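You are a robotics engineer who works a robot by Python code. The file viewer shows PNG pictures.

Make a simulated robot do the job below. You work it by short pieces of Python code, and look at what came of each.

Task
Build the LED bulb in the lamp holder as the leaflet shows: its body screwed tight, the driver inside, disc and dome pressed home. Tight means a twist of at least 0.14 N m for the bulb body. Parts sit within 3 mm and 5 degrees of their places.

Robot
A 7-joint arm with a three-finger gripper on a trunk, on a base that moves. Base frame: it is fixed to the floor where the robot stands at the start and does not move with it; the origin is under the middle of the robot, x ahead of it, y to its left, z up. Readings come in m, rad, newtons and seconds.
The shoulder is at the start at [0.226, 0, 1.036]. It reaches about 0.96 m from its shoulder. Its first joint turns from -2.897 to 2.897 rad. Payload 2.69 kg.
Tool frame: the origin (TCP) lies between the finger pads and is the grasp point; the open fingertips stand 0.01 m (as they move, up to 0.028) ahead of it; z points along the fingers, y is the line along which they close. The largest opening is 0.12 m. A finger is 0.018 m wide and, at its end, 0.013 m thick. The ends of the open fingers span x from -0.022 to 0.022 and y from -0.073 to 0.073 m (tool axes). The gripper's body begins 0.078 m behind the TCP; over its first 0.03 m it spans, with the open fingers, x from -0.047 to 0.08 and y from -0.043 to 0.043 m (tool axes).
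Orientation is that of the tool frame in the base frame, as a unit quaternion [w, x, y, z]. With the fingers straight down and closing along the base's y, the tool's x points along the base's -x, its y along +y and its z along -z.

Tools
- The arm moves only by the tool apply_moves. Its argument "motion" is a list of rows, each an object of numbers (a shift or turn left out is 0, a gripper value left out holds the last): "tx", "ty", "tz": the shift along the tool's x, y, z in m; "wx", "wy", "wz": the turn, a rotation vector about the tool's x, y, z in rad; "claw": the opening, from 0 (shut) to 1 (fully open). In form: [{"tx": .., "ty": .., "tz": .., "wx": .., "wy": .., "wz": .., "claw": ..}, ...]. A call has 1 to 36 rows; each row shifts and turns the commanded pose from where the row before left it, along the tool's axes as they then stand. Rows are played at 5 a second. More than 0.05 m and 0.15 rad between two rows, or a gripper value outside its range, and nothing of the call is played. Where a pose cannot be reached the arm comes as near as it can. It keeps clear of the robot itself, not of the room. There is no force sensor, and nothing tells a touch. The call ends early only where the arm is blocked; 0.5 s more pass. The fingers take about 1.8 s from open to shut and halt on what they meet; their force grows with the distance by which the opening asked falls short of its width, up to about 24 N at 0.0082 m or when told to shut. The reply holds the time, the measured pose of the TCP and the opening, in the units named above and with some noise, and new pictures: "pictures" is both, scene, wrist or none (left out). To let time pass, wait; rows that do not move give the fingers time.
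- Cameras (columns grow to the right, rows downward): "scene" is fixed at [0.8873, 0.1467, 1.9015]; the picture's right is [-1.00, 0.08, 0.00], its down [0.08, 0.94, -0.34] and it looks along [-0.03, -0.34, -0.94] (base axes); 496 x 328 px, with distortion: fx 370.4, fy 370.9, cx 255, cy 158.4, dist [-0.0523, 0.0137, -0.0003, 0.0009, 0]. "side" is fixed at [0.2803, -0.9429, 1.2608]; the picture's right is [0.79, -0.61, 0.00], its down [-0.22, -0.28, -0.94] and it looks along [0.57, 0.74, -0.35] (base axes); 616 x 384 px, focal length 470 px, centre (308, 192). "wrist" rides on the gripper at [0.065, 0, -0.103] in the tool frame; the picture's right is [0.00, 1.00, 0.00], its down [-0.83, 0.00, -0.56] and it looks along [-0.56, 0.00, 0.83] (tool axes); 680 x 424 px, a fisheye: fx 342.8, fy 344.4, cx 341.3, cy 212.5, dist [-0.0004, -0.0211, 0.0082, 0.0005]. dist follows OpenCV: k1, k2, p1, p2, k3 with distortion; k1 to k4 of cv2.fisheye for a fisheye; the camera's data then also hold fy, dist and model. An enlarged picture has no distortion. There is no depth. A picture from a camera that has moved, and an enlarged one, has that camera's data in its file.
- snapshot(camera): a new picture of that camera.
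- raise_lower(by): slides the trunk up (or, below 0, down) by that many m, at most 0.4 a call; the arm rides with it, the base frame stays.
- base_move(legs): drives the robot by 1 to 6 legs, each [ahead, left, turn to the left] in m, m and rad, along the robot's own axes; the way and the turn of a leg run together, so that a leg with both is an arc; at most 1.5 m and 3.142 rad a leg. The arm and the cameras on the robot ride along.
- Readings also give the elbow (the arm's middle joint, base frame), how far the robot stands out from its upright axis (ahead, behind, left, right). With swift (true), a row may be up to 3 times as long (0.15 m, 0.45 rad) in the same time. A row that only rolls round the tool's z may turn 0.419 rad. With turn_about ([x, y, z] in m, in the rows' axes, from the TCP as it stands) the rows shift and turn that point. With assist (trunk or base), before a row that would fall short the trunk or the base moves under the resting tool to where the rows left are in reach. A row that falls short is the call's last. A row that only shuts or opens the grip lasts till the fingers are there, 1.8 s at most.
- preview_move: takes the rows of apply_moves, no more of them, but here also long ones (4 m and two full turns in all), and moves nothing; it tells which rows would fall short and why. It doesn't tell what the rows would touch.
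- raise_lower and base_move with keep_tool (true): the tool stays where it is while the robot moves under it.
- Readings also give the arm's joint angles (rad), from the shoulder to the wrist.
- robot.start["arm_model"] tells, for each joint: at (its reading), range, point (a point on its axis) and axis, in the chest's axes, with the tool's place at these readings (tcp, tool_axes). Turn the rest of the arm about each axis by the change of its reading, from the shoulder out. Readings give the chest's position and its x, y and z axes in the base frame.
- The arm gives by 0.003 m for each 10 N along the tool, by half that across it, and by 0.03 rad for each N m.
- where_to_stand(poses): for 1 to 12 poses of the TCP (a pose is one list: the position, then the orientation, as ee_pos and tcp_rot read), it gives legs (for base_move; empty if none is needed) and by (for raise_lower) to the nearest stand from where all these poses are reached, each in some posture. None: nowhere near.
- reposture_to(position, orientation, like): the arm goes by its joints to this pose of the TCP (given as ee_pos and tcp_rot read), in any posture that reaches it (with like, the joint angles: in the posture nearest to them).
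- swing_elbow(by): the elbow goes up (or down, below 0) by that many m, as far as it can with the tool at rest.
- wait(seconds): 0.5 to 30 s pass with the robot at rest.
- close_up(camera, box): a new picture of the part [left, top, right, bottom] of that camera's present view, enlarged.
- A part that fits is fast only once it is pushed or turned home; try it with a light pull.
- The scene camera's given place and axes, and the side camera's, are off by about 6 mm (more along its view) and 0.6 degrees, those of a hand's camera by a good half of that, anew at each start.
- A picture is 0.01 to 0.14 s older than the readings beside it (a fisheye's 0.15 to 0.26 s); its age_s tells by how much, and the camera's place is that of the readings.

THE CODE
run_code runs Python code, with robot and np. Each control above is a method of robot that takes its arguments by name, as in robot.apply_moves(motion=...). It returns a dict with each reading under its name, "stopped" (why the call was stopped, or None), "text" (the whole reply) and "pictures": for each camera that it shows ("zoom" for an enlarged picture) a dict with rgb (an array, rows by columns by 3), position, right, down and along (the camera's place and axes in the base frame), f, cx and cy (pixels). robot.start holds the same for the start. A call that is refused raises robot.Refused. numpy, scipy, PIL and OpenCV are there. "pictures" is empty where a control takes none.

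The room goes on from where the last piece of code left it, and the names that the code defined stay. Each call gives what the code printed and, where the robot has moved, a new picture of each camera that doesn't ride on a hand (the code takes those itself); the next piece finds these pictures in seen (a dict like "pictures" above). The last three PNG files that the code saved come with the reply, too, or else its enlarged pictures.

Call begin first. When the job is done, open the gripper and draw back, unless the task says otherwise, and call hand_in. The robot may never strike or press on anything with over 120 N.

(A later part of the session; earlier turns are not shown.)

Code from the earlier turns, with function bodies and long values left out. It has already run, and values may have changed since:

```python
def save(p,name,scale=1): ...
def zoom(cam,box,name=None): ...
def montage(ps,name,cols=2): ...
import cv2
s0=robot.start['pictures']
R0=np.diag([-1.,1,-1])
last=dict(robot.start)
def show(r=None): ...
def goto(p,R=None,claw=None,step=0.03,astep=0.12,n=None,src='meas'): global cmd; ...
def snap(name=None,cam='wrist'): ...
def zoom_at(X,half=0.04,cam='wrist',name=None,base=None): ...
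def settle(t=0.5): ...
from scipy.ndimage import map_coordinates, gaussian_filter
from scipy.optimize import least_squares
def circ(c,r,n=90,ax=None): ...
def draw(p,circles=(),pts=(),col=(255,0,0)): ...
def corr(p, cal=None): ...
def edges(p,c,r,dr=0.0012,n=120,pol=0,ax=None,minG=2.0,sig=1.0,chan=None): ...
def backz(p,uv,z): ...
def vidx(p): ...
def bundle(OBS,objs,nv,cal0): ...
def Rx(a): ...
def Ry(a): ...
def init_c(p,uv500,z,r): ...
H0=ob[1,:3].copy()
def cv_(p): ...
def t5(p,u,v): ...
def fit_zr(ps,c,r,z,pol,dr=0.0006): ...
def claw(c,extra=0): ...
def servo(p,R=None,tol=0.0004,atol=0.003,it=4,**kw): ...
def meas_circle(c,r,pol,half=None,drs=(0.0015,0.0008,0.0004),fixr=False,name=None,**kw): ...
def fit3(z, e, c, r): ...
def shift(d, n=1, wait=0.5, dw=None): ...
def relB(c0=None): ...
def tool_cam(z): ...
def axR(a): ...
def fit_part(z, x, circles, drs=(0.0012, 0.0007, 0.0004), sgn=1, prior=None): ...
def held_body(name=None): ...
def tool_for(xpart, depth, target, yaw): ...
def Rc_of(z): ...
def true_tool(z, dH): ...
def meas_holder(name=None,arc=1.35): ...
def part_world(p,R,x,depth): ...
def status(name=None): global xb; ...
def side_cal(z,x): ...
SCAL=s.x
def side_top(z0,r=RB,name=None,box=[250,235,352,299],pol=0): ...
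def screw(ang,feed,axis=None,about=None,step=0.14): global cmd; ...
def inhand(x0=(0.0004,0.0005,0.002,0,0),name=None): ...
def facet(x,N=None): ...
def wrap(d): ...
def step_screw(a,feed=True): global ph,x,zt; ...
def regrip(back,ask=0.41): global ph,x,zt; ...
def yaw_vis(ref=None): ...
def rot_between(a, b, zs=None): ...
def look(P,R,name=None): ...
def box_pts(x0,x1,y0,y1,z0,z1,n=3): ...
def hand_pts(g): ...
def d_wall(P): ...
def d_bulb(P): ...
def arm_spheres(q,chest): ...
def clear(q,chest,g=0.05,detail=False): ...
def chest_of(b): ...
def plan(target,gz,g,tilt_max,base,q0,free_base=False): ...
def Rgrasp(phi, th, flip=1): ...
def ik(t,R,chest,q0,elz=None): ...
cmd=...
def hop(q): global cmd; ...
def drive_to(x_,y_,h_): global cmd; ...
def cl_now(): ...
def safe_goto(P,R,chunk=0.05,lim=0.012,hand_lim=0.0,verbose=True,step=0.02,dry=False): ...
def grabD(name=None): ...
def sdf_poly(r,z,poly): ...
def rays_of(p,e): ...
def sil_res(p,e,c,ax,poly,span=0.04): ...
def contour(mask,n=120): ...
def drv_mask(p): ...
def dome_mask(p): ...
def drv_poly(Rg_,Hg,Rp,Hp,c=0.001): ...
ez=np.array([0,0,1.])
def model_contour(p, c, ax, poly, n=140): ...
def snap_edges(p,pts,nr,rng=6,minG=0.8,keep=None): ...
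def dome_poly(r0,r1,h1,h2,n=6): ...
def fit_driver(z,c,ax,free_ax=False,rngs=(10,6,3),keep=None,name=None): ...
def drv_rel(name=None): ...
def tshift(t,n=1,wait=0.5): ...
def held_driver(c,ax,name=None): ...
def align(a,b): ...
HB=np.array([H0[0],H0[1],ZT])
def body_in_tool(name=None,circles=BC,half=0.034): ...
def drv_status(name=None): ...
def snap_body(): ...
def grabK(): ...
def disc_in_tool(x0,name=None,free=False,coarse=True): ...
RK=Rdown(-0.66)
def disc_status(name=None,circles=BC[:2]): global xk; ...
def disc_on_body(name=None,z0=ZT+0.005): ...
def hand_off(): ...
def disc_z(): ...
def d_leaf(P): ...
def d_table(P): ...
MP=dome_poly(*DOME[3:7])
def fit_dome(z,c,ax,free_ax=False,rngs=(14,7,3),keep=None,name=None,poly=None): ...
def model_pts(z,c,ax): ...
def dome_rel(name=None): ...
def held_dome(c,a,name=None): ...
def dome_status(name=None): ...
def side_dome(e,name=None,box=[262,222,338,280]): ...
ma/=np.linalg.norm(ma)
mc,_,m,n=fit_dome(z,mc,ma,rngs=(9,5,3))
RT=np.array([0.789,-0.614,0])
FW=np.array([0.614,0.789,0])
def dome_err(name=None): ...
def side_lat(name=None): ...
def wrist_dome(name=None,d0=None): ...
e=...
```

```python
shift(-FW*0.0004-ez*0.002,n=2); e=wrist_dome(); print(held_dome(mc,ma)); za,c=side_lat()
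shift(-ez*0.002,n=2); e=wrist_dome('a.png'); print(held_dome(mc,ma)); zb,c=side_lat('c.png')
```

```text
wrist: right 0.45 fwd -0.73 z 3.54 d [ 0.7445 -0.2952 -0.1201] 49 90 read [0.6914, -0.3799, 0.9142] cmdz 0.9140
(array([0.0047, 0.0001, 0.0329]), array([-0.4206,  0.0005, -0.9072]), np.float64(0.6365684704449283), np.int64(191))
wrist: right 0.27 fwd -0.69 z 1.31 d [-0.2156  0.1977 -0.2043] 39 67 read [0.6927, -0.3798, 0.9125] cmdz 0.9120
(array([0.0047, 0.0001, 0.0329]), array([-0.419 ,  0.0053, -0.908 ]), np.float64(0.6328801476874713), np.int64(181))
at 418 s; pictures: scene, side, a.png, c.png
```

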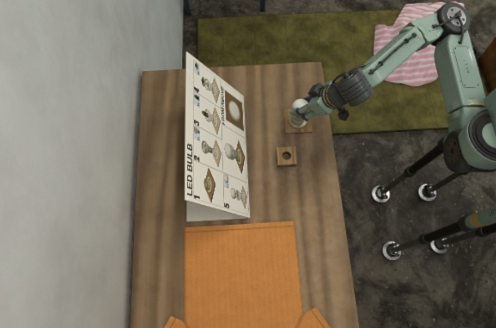

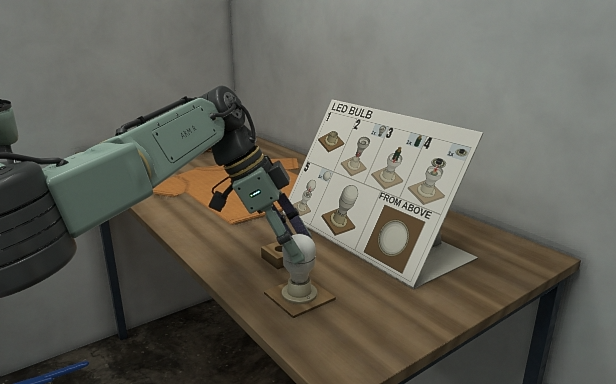

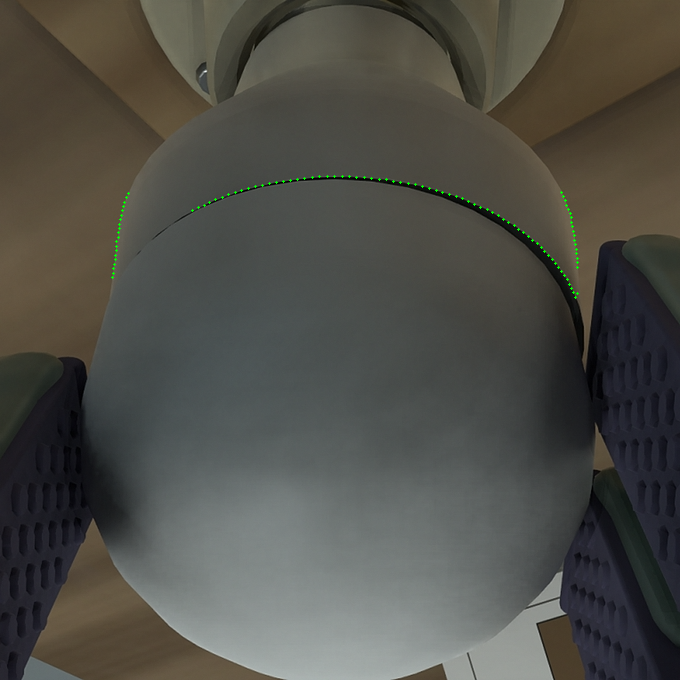

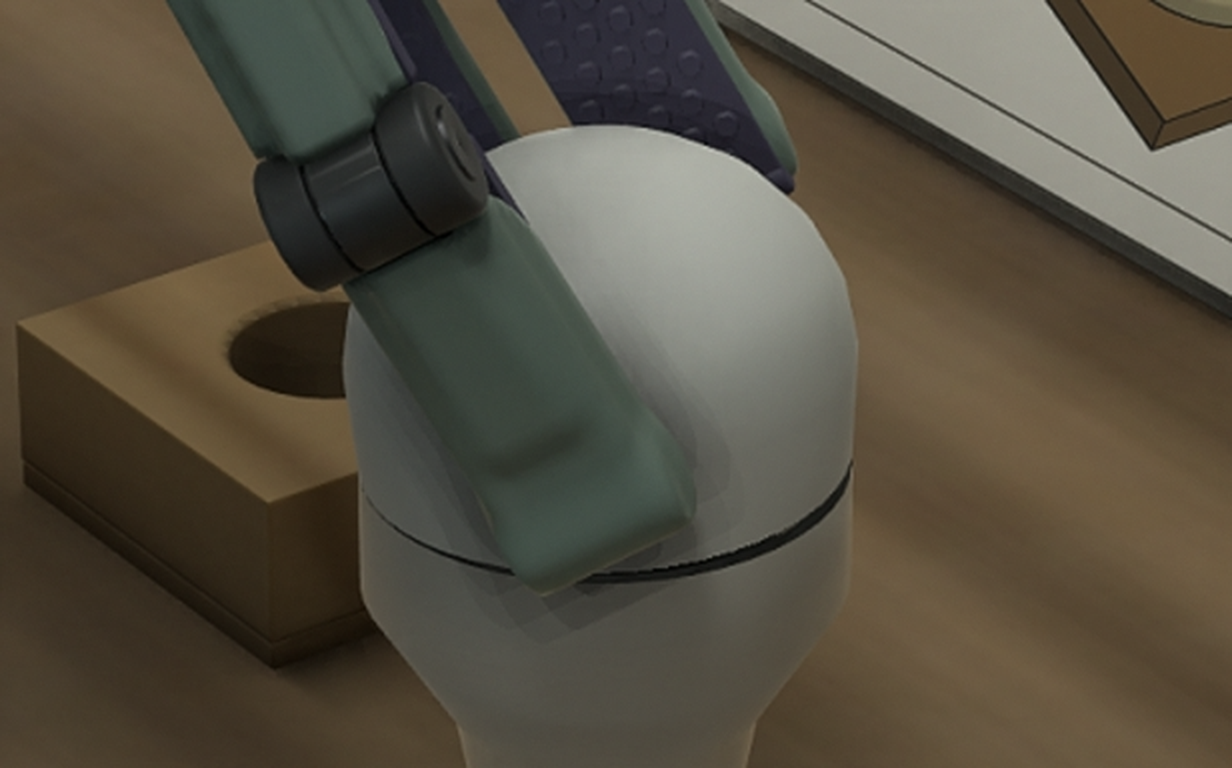

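```python
shift(FW*0.0003-ez*0.002,n=2); show(); print(held_dome(mc,ma)); za,c=side_lat('b.png')
zoom('wrist',[245,55,415,225],'a.png');
```

```text
t 419.5 pos [ 0.6915 -0.3801  0.9118] yaw -0.659 tilt [ 0.3843 -0.295 ] gap 0.0547 q [1.653, 1.707, -1.377, 2.313, 1.311, -1.496, 1.337] elbow [0.2999, -0.5083, 1.0896] stop None
(array([0.0052, 0.0001, 0.0325]), array([-0.4687,  0.0002, -0.8834]), np.float64(0.5752856996254789), np.int64(172))
at 419 s; pictures: scene, side, b.png, a.png
```

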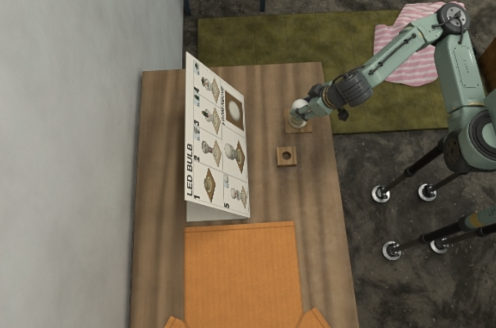

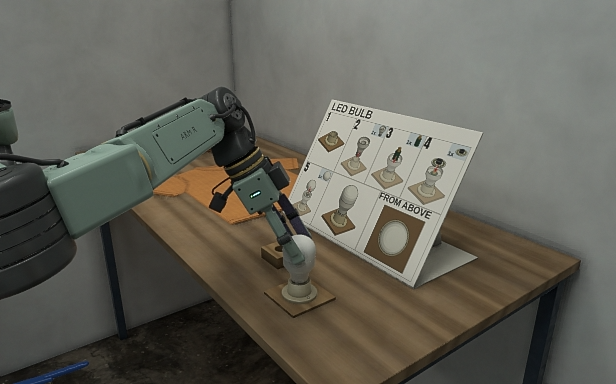

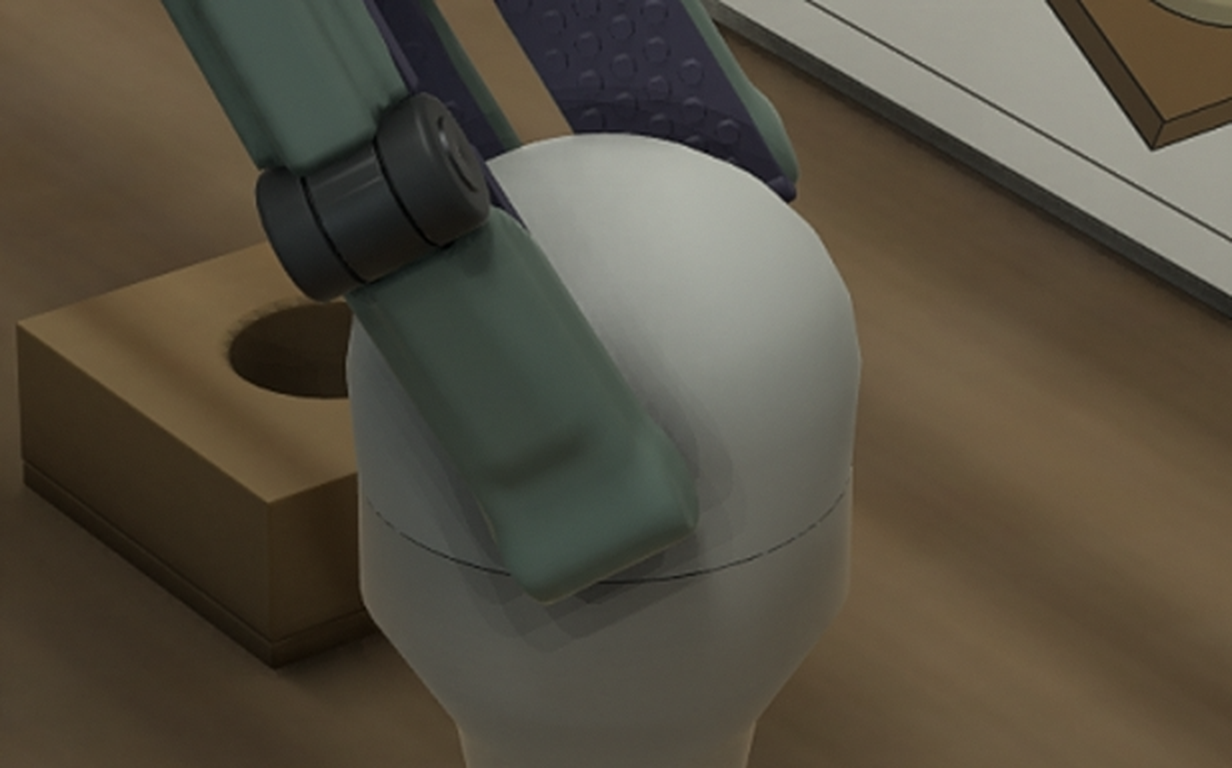

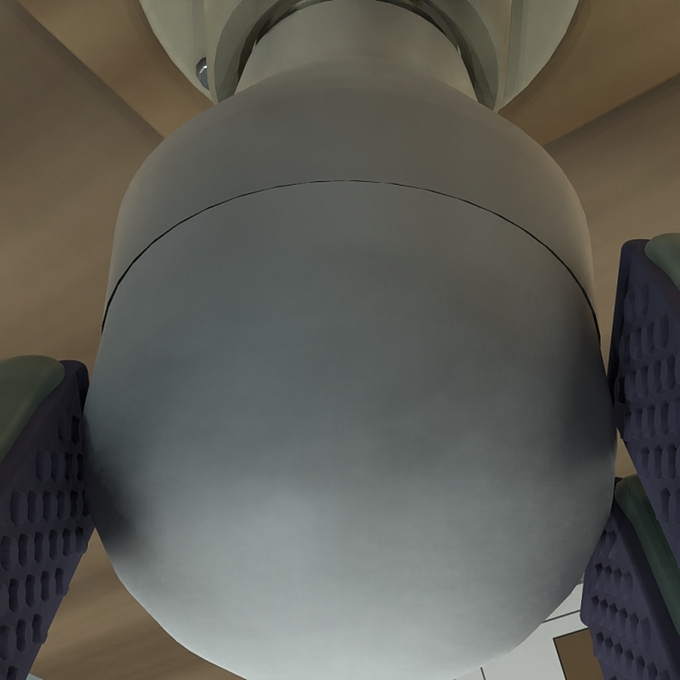

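```python
claw(0.62); settle(); tshift([0,0,-0.07],n=4)
goto([H0[0],H0[1],0.975],RK); claw(0.5); settle(); show()
def dome_on(name=None):
    z=corr(zoom_at(HB+[0,0,0.012],0.036,base=corr(snap()))); c,a,m,n=fit_dome(z,HB,ez,name=name); p,R=true_tool(z,c-HB); t=R.T@(HB-p); print('rim centre in tool',t*1000,round(m,2),n,'cmdz %.4f'%cmd[0][2]); return t
t=dome_on('a.png'); z0s,c=side_lat()
claw(0.0); tshift([t[0],t[1]+0.003,t[2]-0.0358-0.025-0.004],n=3); show()
zs=[]; rz=last['ee_pos'][2]; c0z=cmd[0][2]
for i in range(8):
    r=shift([0,0,-0.002]); lag=(c0z-cmd[0][2])-(rz-last['ee_pos'][2]); print(last['ee_pos'],'lag %.1f'%(lag*1000),r['stopped'],last['finger_gap'])
    if lag>0.0075 or r['stopped']: break
z1s,c=side_lat(); montage([z0s,z1s],'c.png')
```

```text
t 425.1 pos [ 0.7042 -0.3868  0.9755] yaw -0.664 tilt [0.0025 0.0012] gap 0.0595 q [1.454, 1.789, -1.288, 1.803, 1.857, -1.784, 1.066] elbow [0.3668, -0.4941, 1.122] stop None
rim centre in tool [ 2.1513 -1.691  95.3128] 0.5 203 cmdz 0.9750
t 427.8 pos [ 0.7027 -0.3849  0.9449] yaw -0.664 tilt [0.0025 0.0012] gap 0.0 q [1.466, 1.752, -1.337, 1.85, 1.813, -1.738, 1.082] elbow [0.3656, -0.4947, 1.1102] stop None
[0.702, -0.3839, 0.943] lag 0.1 None 0.0
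[0.7033, -0.3858, 0.9416] lag 0.7 None 0.0
[0.7032, -0.3856, 0.9414] lag 2.5 None 0.0
[0.7031, -0.3857, 0.9412] lag 4.3 None 0.0
[0.7035, -0.3846, 0.9418] lag 6.9 None 0.0
[0.7035, -0.3846, 0.9418] lag 8.9 None 0.0
at 433 s; pictures: scene, side, a.png, c.png
```

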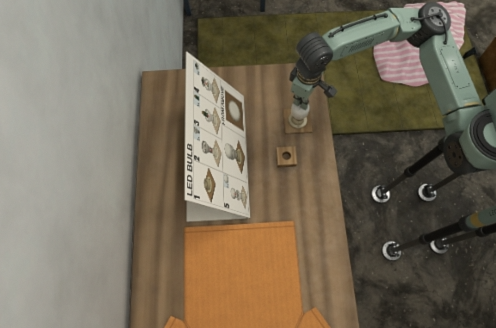

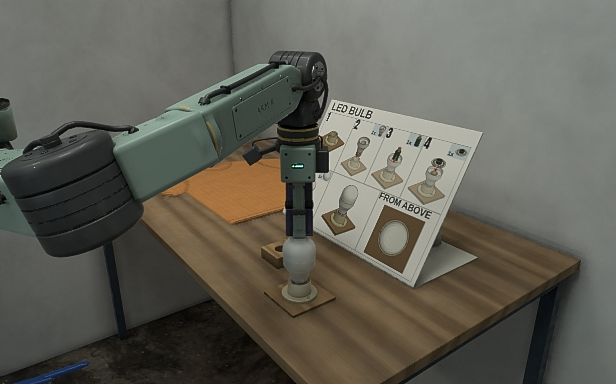

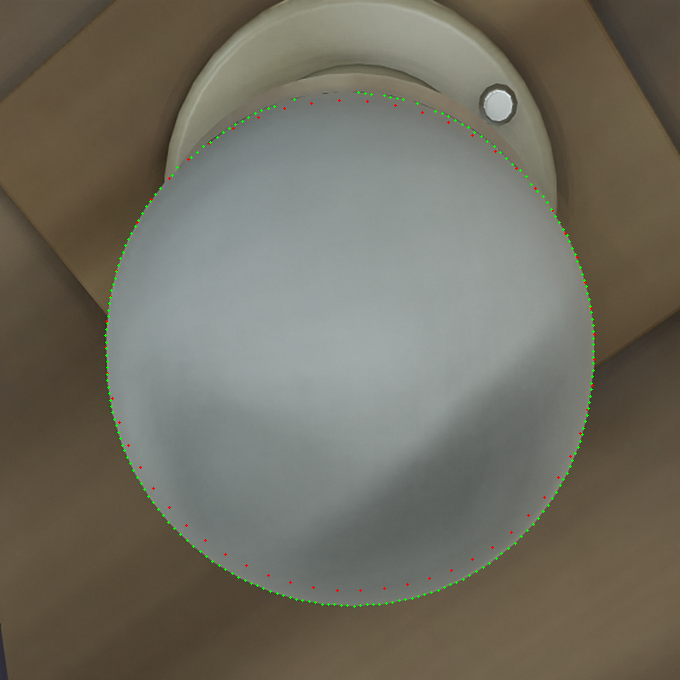

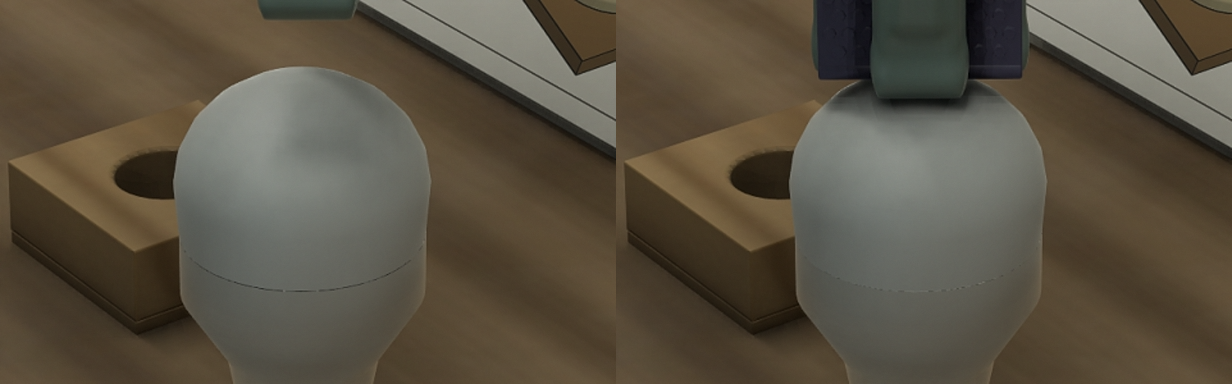

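```python
shift([0,0,0.042],n=4); claw(0.62); settle(); t=dome_on()
tshift([t[0],t[1],t[2]-0.045],n=3); t=dome_on()
tshift([t[0]*0.7,t[1]*0.7,t[2]-0.032],n=2); t=dome_on()
claw(0.505); claw(0.435); settle(); show(); t=dome_on(); ss=[side_lat()[0]]; rz=last['ee_pos'][2]
for i in range(3):
    shift([0,0,0.0009]); t=dome_on(); print(last['ee_pos'],last['finger_gap']); ss.append(side_lat()[0])
montage(ss,'c.png')
```

```text
rim centre in tool [-0.2921 -2.0551 94.5414] 0.21 202 cmdz 0.9745
rim centre in tool [ 0.598  -0.6329 45.7292] 0.29 184 cmdz 0.9249
rim centre in tool [ 0.8556 -0.134  30.5048] 0.25 195 cmdz 0.9112
t 441.5 pos [ 0.7018 -0.3864  0.9115] yaw -0.664 tilt [0.0032 0.0031] gap 0.0546 q [1.477, 1.705, -1.386, 1.88, 1.758, -1.7, 1.086] elbow [0.3629, -0.5029, 1.0927] stop None
rim centre in tool [ 0.7038  0.1195 31.1726] 0.68 174 cmdz 0.9112
rim centre in tool [ 0.7211  0.129  31.1606] 0.67 169 cmdz 0.9121
[0.7019, -0.3864, 0.9115] 0.0546
rim centre in tool [ 0.7123  0.1428 31.1806] 0.71 169 cmdz 0.9130
[0.7022, -0.386, 0.9112] 0.0546
rim centre in tool [ 0.6925  0.1791 31.2627] 0.85 155 cmdz 0.9139
[0.7021, -0.386, 0.9112] 0.0546
at 444 s; pictures: scene, side, c.png
```

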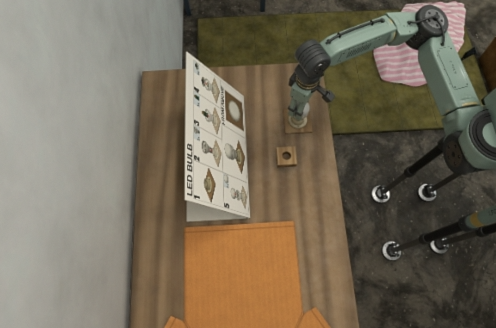

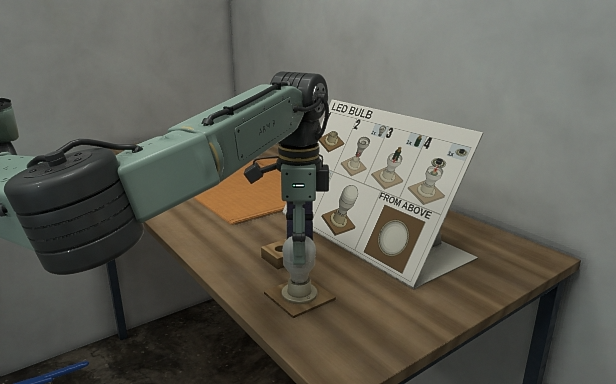

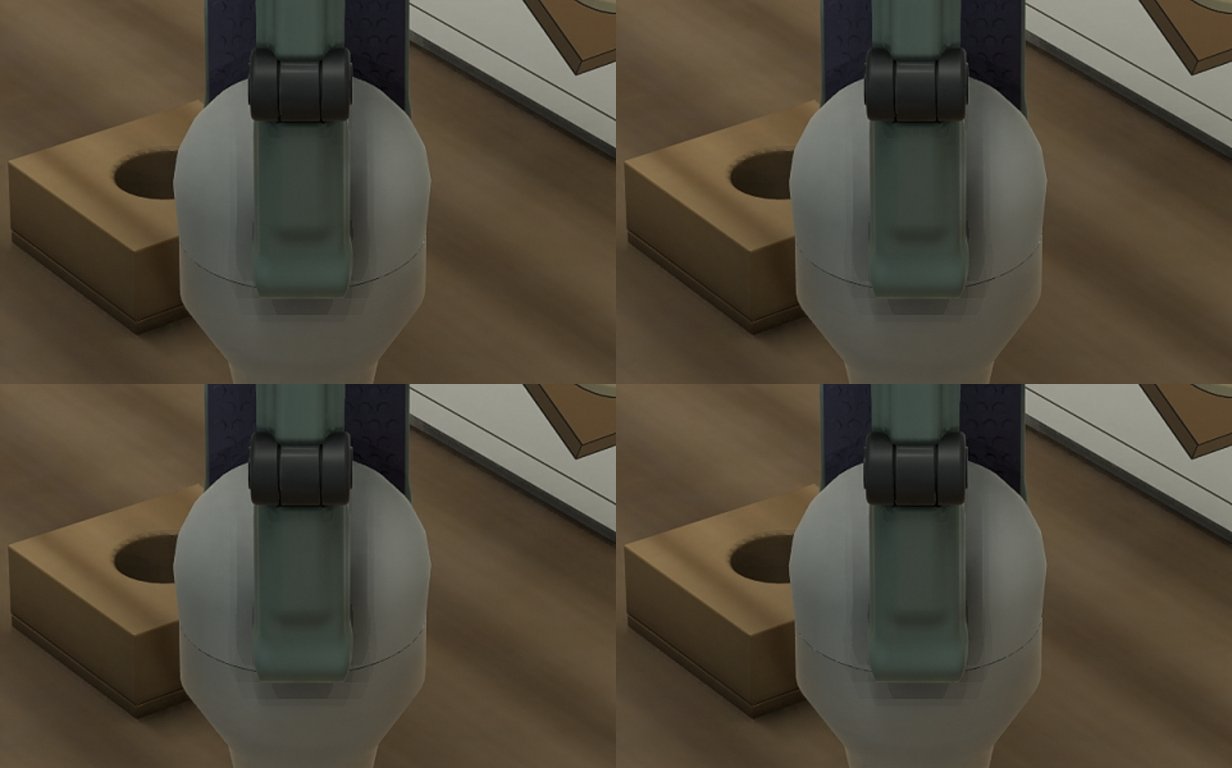

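```python
ss=[]
for i in range(2):
    shift([0,0,0.0009]); t=dome_on(); print(last['ee_pos'],last['finger_gap']); ss.append(side_lat()[0])
claw(0.8); settle(); shift([0,0,0.07],n=3); show(); t=dome_on('a.png'); ss.append(side_lat()[0])
ss.append(zoom('side',[250,225,352,320]))
montage(ss,'c.png')
```

```text
rim centre in tool [ 0.4244  0.2265 32.3421] 0.73 164 cmdz 0.9148
[0.7011, -0.3869, 0.9126] 0.0546
rim centre in tool [ 0.1899  0.1531 32.8086] 0.64 158 cmdz 0.9157
[0.6998, -0.3866, 0.9171] 0.0546
t 449.1 pos [ 0.7012 -0.3859  0.9847] yaw -0.664 tilt [0.0032 0.0031] gap 0.0959 q [1.461, 1.803, -1.272, 1.798, 1.873, -1.796, 1.063] elbow [0.364, -0.4924, 1.1302] stop None
rim centre in tool [ -0.1331   0.7432 105.0006] 0.39 214 cmdz 0.9857
at 449 s; pictures: scene, side, a.png, c.png
```

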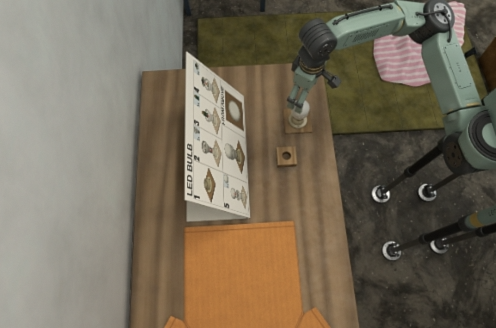

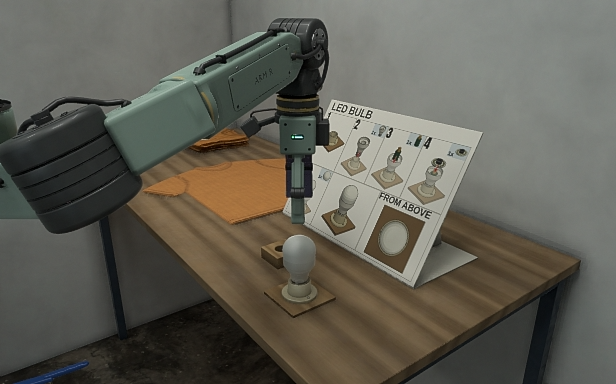

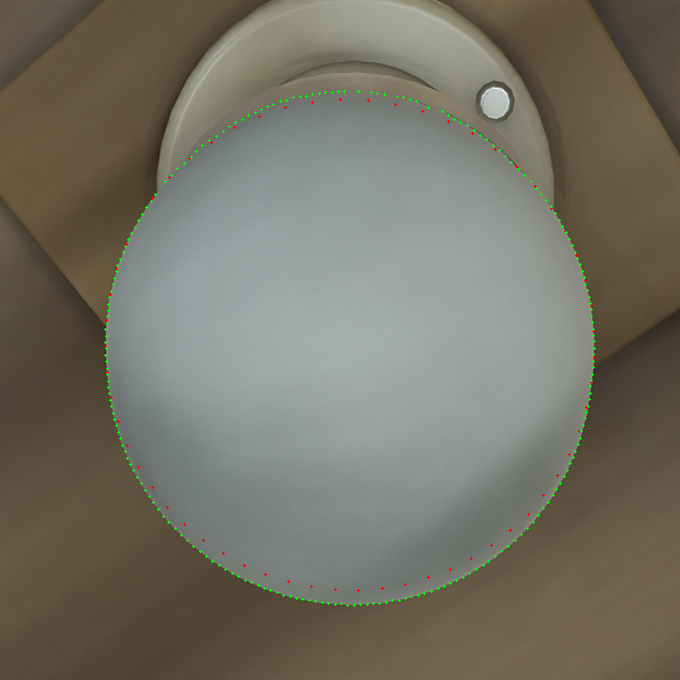

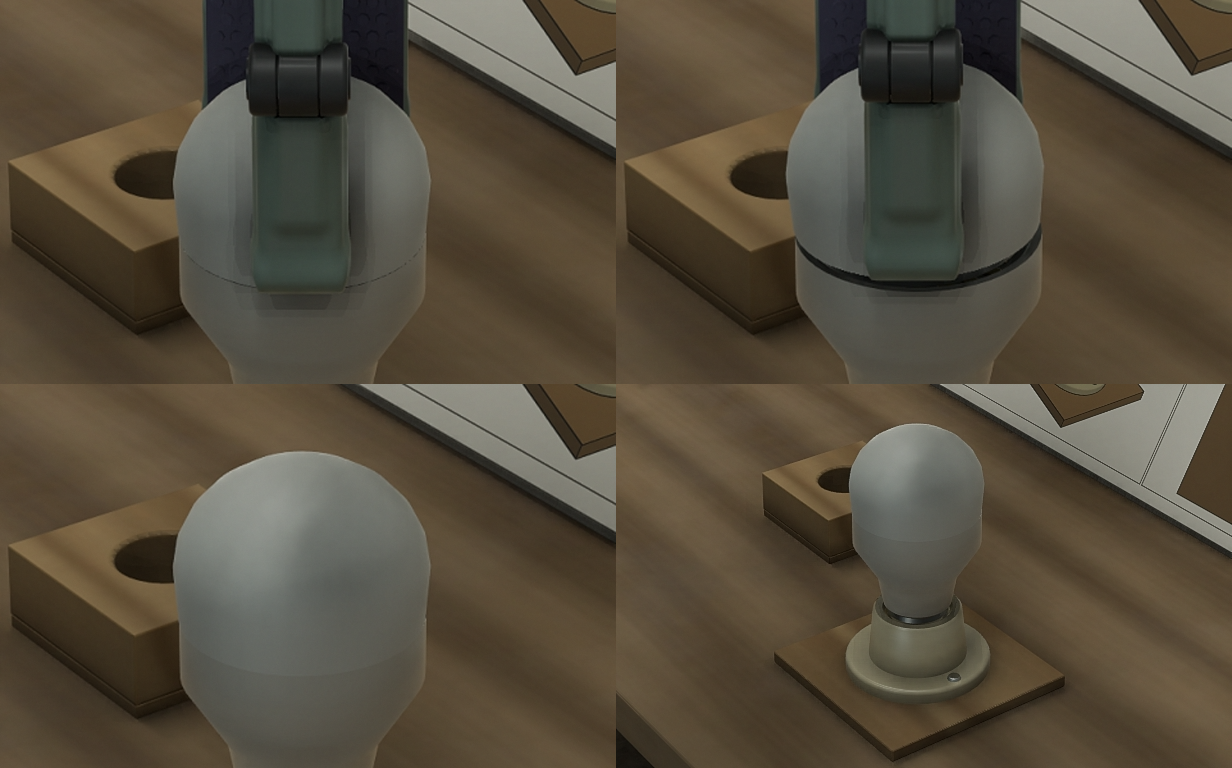

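```python
def press_dome():
    t=dome_on(); claw(0.0); tshift([t[0],t[1]+0.003,t[2]-0.0358-0.025-0.004],n=3); show()
    rz=last['ee_pos'][2]; c0z=cmd[0][2]
    for i in range(9):
        r=shift([0,0,-0.002]); lag=(c0z-cmd[0][2])-(rz-last['ee_pos'][2]); print(last['ee_pos'],'lag %.1f'%(lag*1000),r['stopped'])
        if lag>0.008 or r['stopped']: break
    a=side_lat()[0]; settle(1.0); shift([0,0,0.014],n=4,wait=0); shift([0,0,0.03],n=2); return a
ss=[side_lat()[0]]; ss.append(press_dome()); ss.append(side_lat()[0]); ss.append(z0s)
claw(0.62); settle(); t=dome_on('a.png')
montage(ss,'c.png')
```

```text
rim centre in tool [ -0.1359   0.7433 104.985 ] 0.38 208 cmdz 0.9857
t 452.1 pos [ 0.7027 -0.3862  0.9444] yaw -0.664 tilt [0.0032 0.0031] gap 0.0 q [1.466, 1.759, -1.335, 1.845, 1.82, -1.737, 1.079] elbow [0.3656, -0.4955, 1.1111] stop None
[0.7021, -0.3851, 0.9447] lag 2.3 None
[0.7023, -0.385, 0.9439] lag 3.5 None
[0.7029, -0.3839, 0.9421] lag 3.7 None
[0.7029, -0.3839, 0.9419] lag 5.5 None
[0.7029, -0.3839, 0.9419] lag 7.5 None
[0.7028, -0.3839, 0.9419] lag 9.5 None
rim centre in tool [ 0.5684 -2.9666 95.8769] 0.24 208 cmdz 0.9775
at 463 s; pictures: scene, side, a.png, c.png
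```

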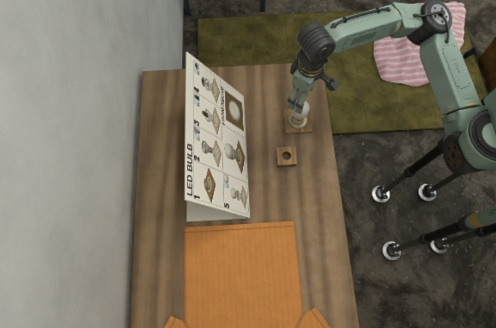

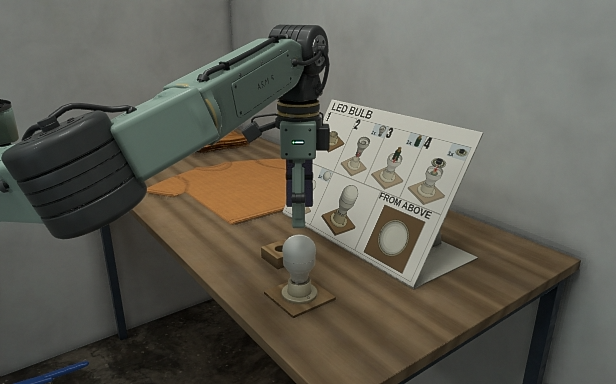

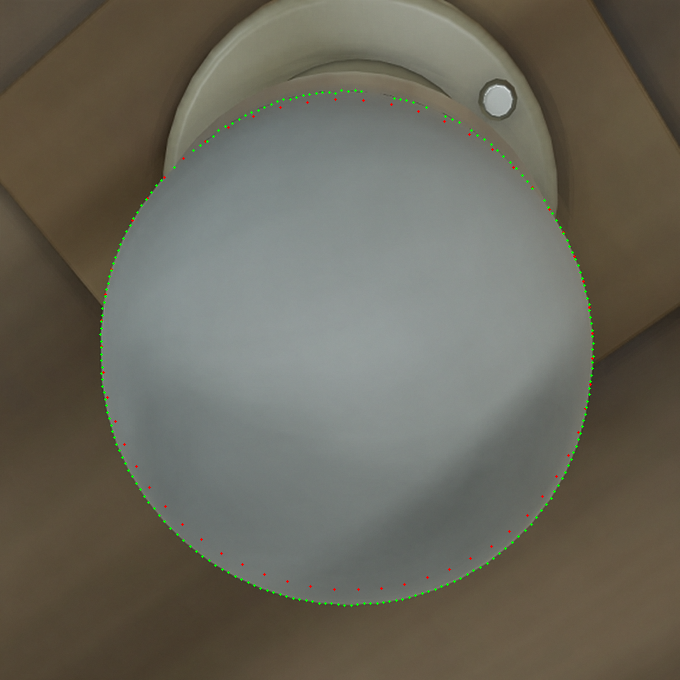

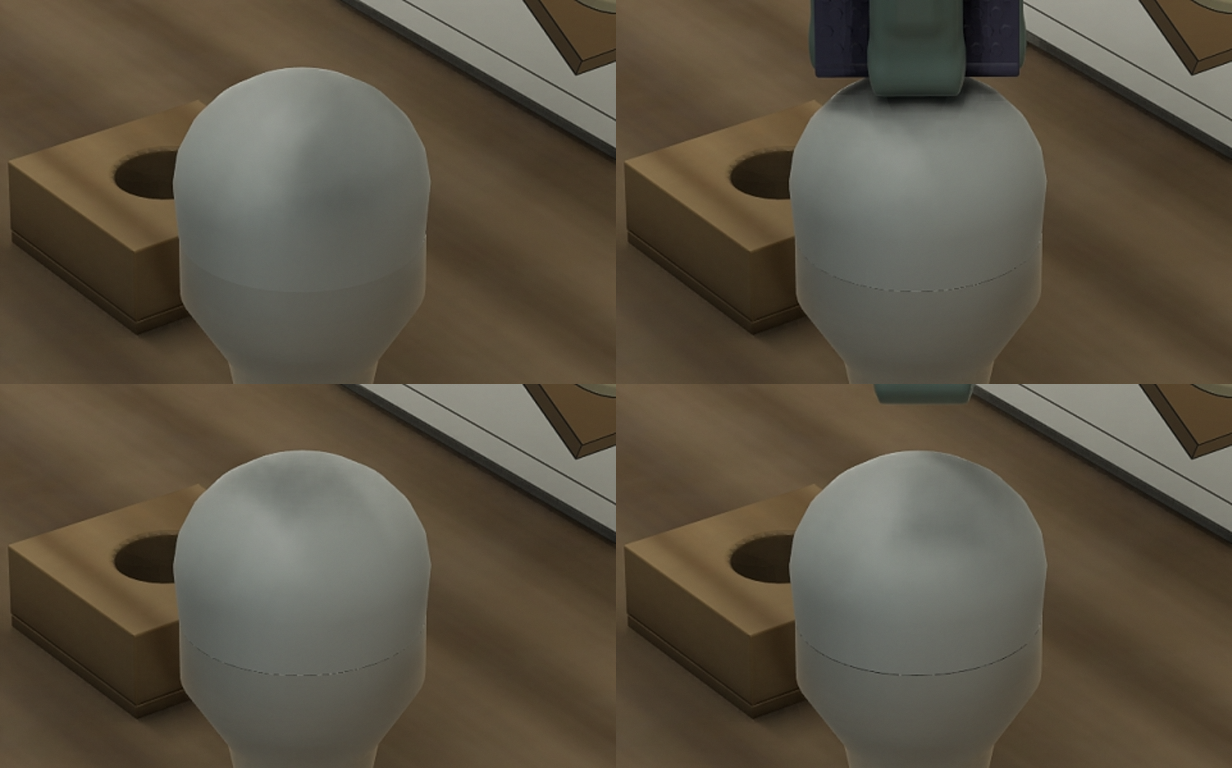

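```python
tshift([t[0],t[1],t[2]-0.045],n=3); t=dome_on()
tshift([t[0]*0.7,t[1]*0.7,t[2]-0.030],n=2); t=dome_on()
claw(0.51); claw(0.452); settle(); show(); t=dome_on(); ss=[side_lat()[0]]; t00=t[2]
for i in range(3):
    shift([0,0,0.0008]); t=dome_on(); print(last['ee_pos'],last['finger_gap']); ss.append(side_lat()[0])
    if t[2]-t00>0.001: break
claw(0.8); settle(); ss.append(side_lat()[0])
montage(ss,'c.png',3 if len(ss)>4 else 2)
```

```text
rim centre in tool [-0.0394 -0.3936 44.8652] 0.27 186 cmdz 0.9267
rim centre in tool [-0.2767  1.0243 30.2734] 0.24 199 cmdz 0.9118
t 468.1 pos [ 0.7015 -0.3875  0.9115] yaw -0.666 tilt [0.0039 0.005 ] gap 0.055 q [1.48, 1.714, -1.388, 1.883, 1.766, -1.695, 1.084] elbow [0.3604, -0.4991, 1.0945] stop None
rim centre in tool [-0.349   0.2284 30.5667] 0.27 189 cmdz 0.9118
rim centre in tool [-0.1588  0.2996 30.8473] 0.26 185 cmdz 0.9126
[0.7016, -0.3877, 0.9117] 0.055
rim centre in tool [-0.2624  0.2494 31.0083] 0.26 184 cmdz 0.9134
[0.7014, -0.3876, 0.9119] 0.055
rim centre in tool [-0.2415  0.2028 32.2109] 0.34 186 cmdz 0.9142
[0.7003, -0.3861, 0.9139] 0.055
at 472 s; pictures: scene, side, c.png
```

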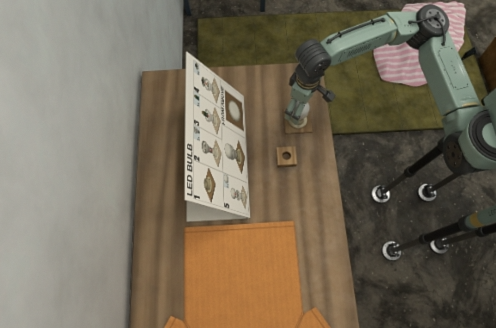

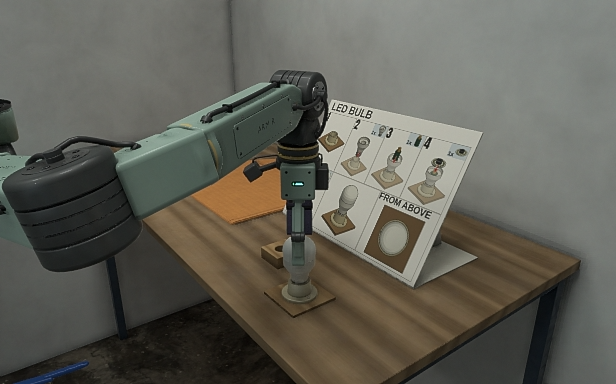

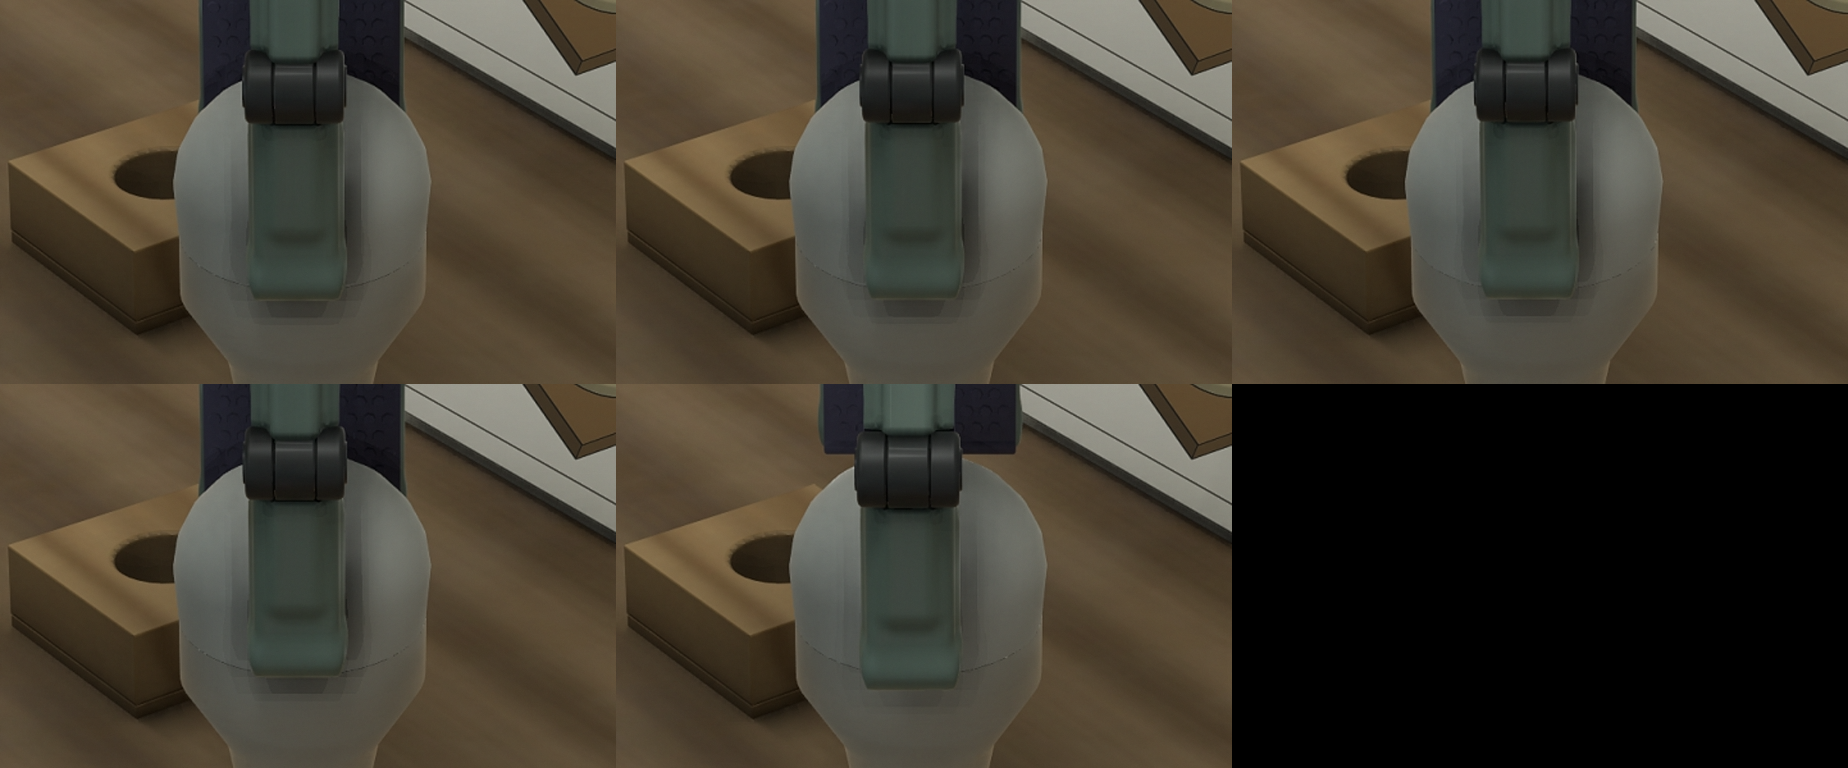

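```python
shift([0,0,0.09],n=3); claw(1.0)
goto([0.60,-0.22,1.06],R0); settle(2.0); show()
zs=side_cal(zoom('side',[250,225,352,320]),SCAL); zf=side_cal(zoom('side',[266,226,334,276]),SCAL)
seam=circ(HB,0.027,40); 
montage([zs,draw(zf,[seam[((seam-HB)@FW)<0]])],'a.png')
sc=snap(cam='scene'); sd=snap(cam='side')
montage([s0['scene'],sc,s0['side'],sd],'b.png')
```

```text
t 478.5 pos [ 0.599  -0.2205  1.0592] yaw -0.002 tilt [ 0.002 -0.004] gap 0.12 q [1.436, 1.934, -0.96, 2.152, 2.224, -1.831, 0.913] elbow [0.3662, -0.4718, 1.1839] stop None
at 478 s; pictures: scene, side, a.png, b.png
```

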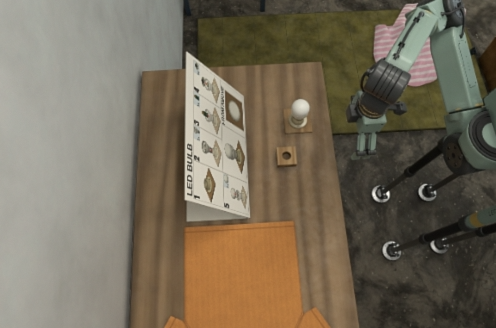

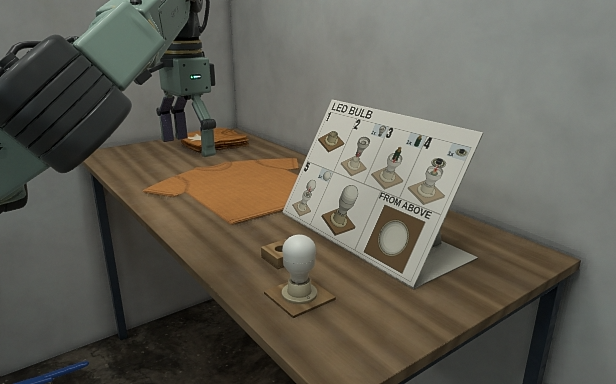

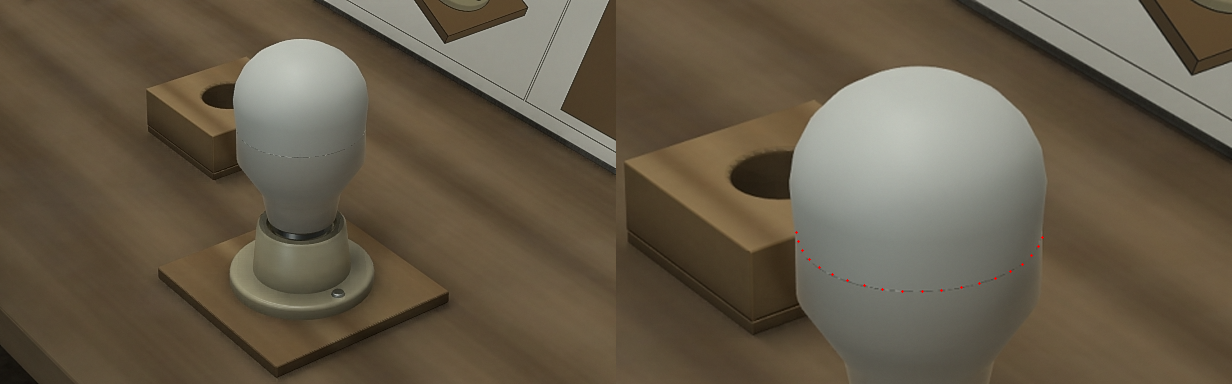

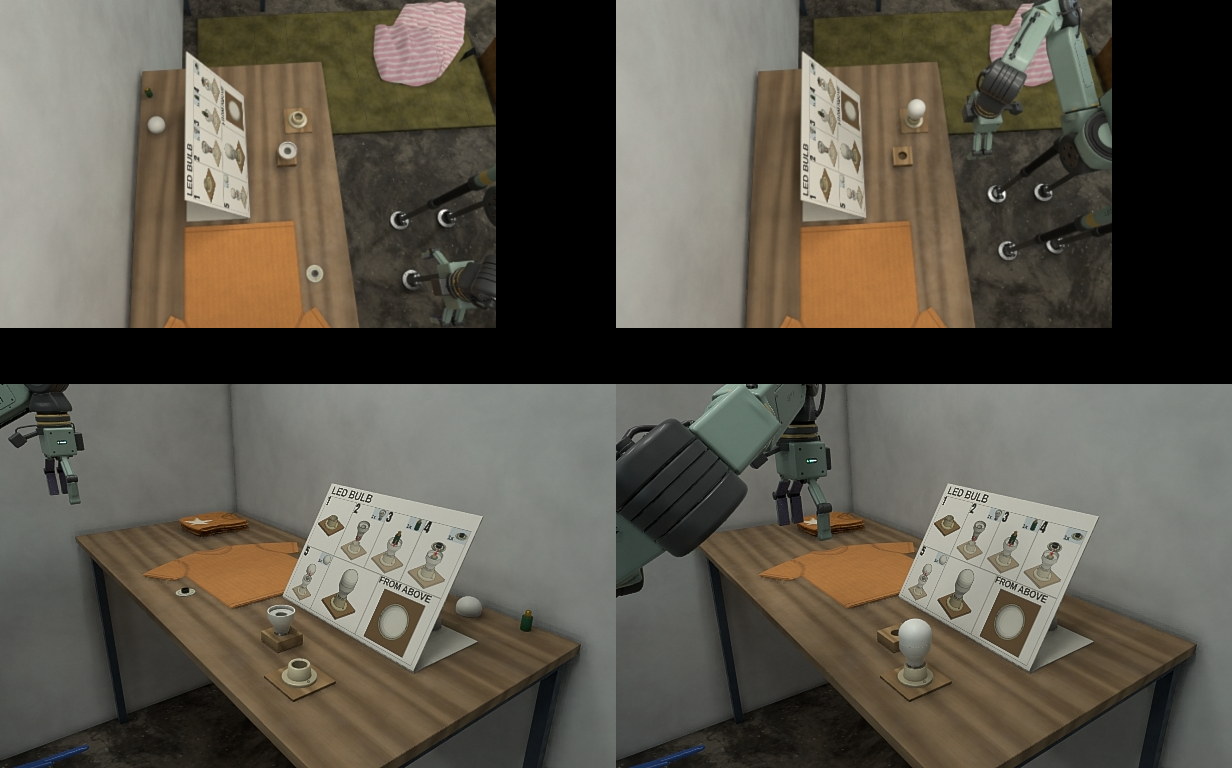

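Request:
hand_in()

```text
Handed in.
```

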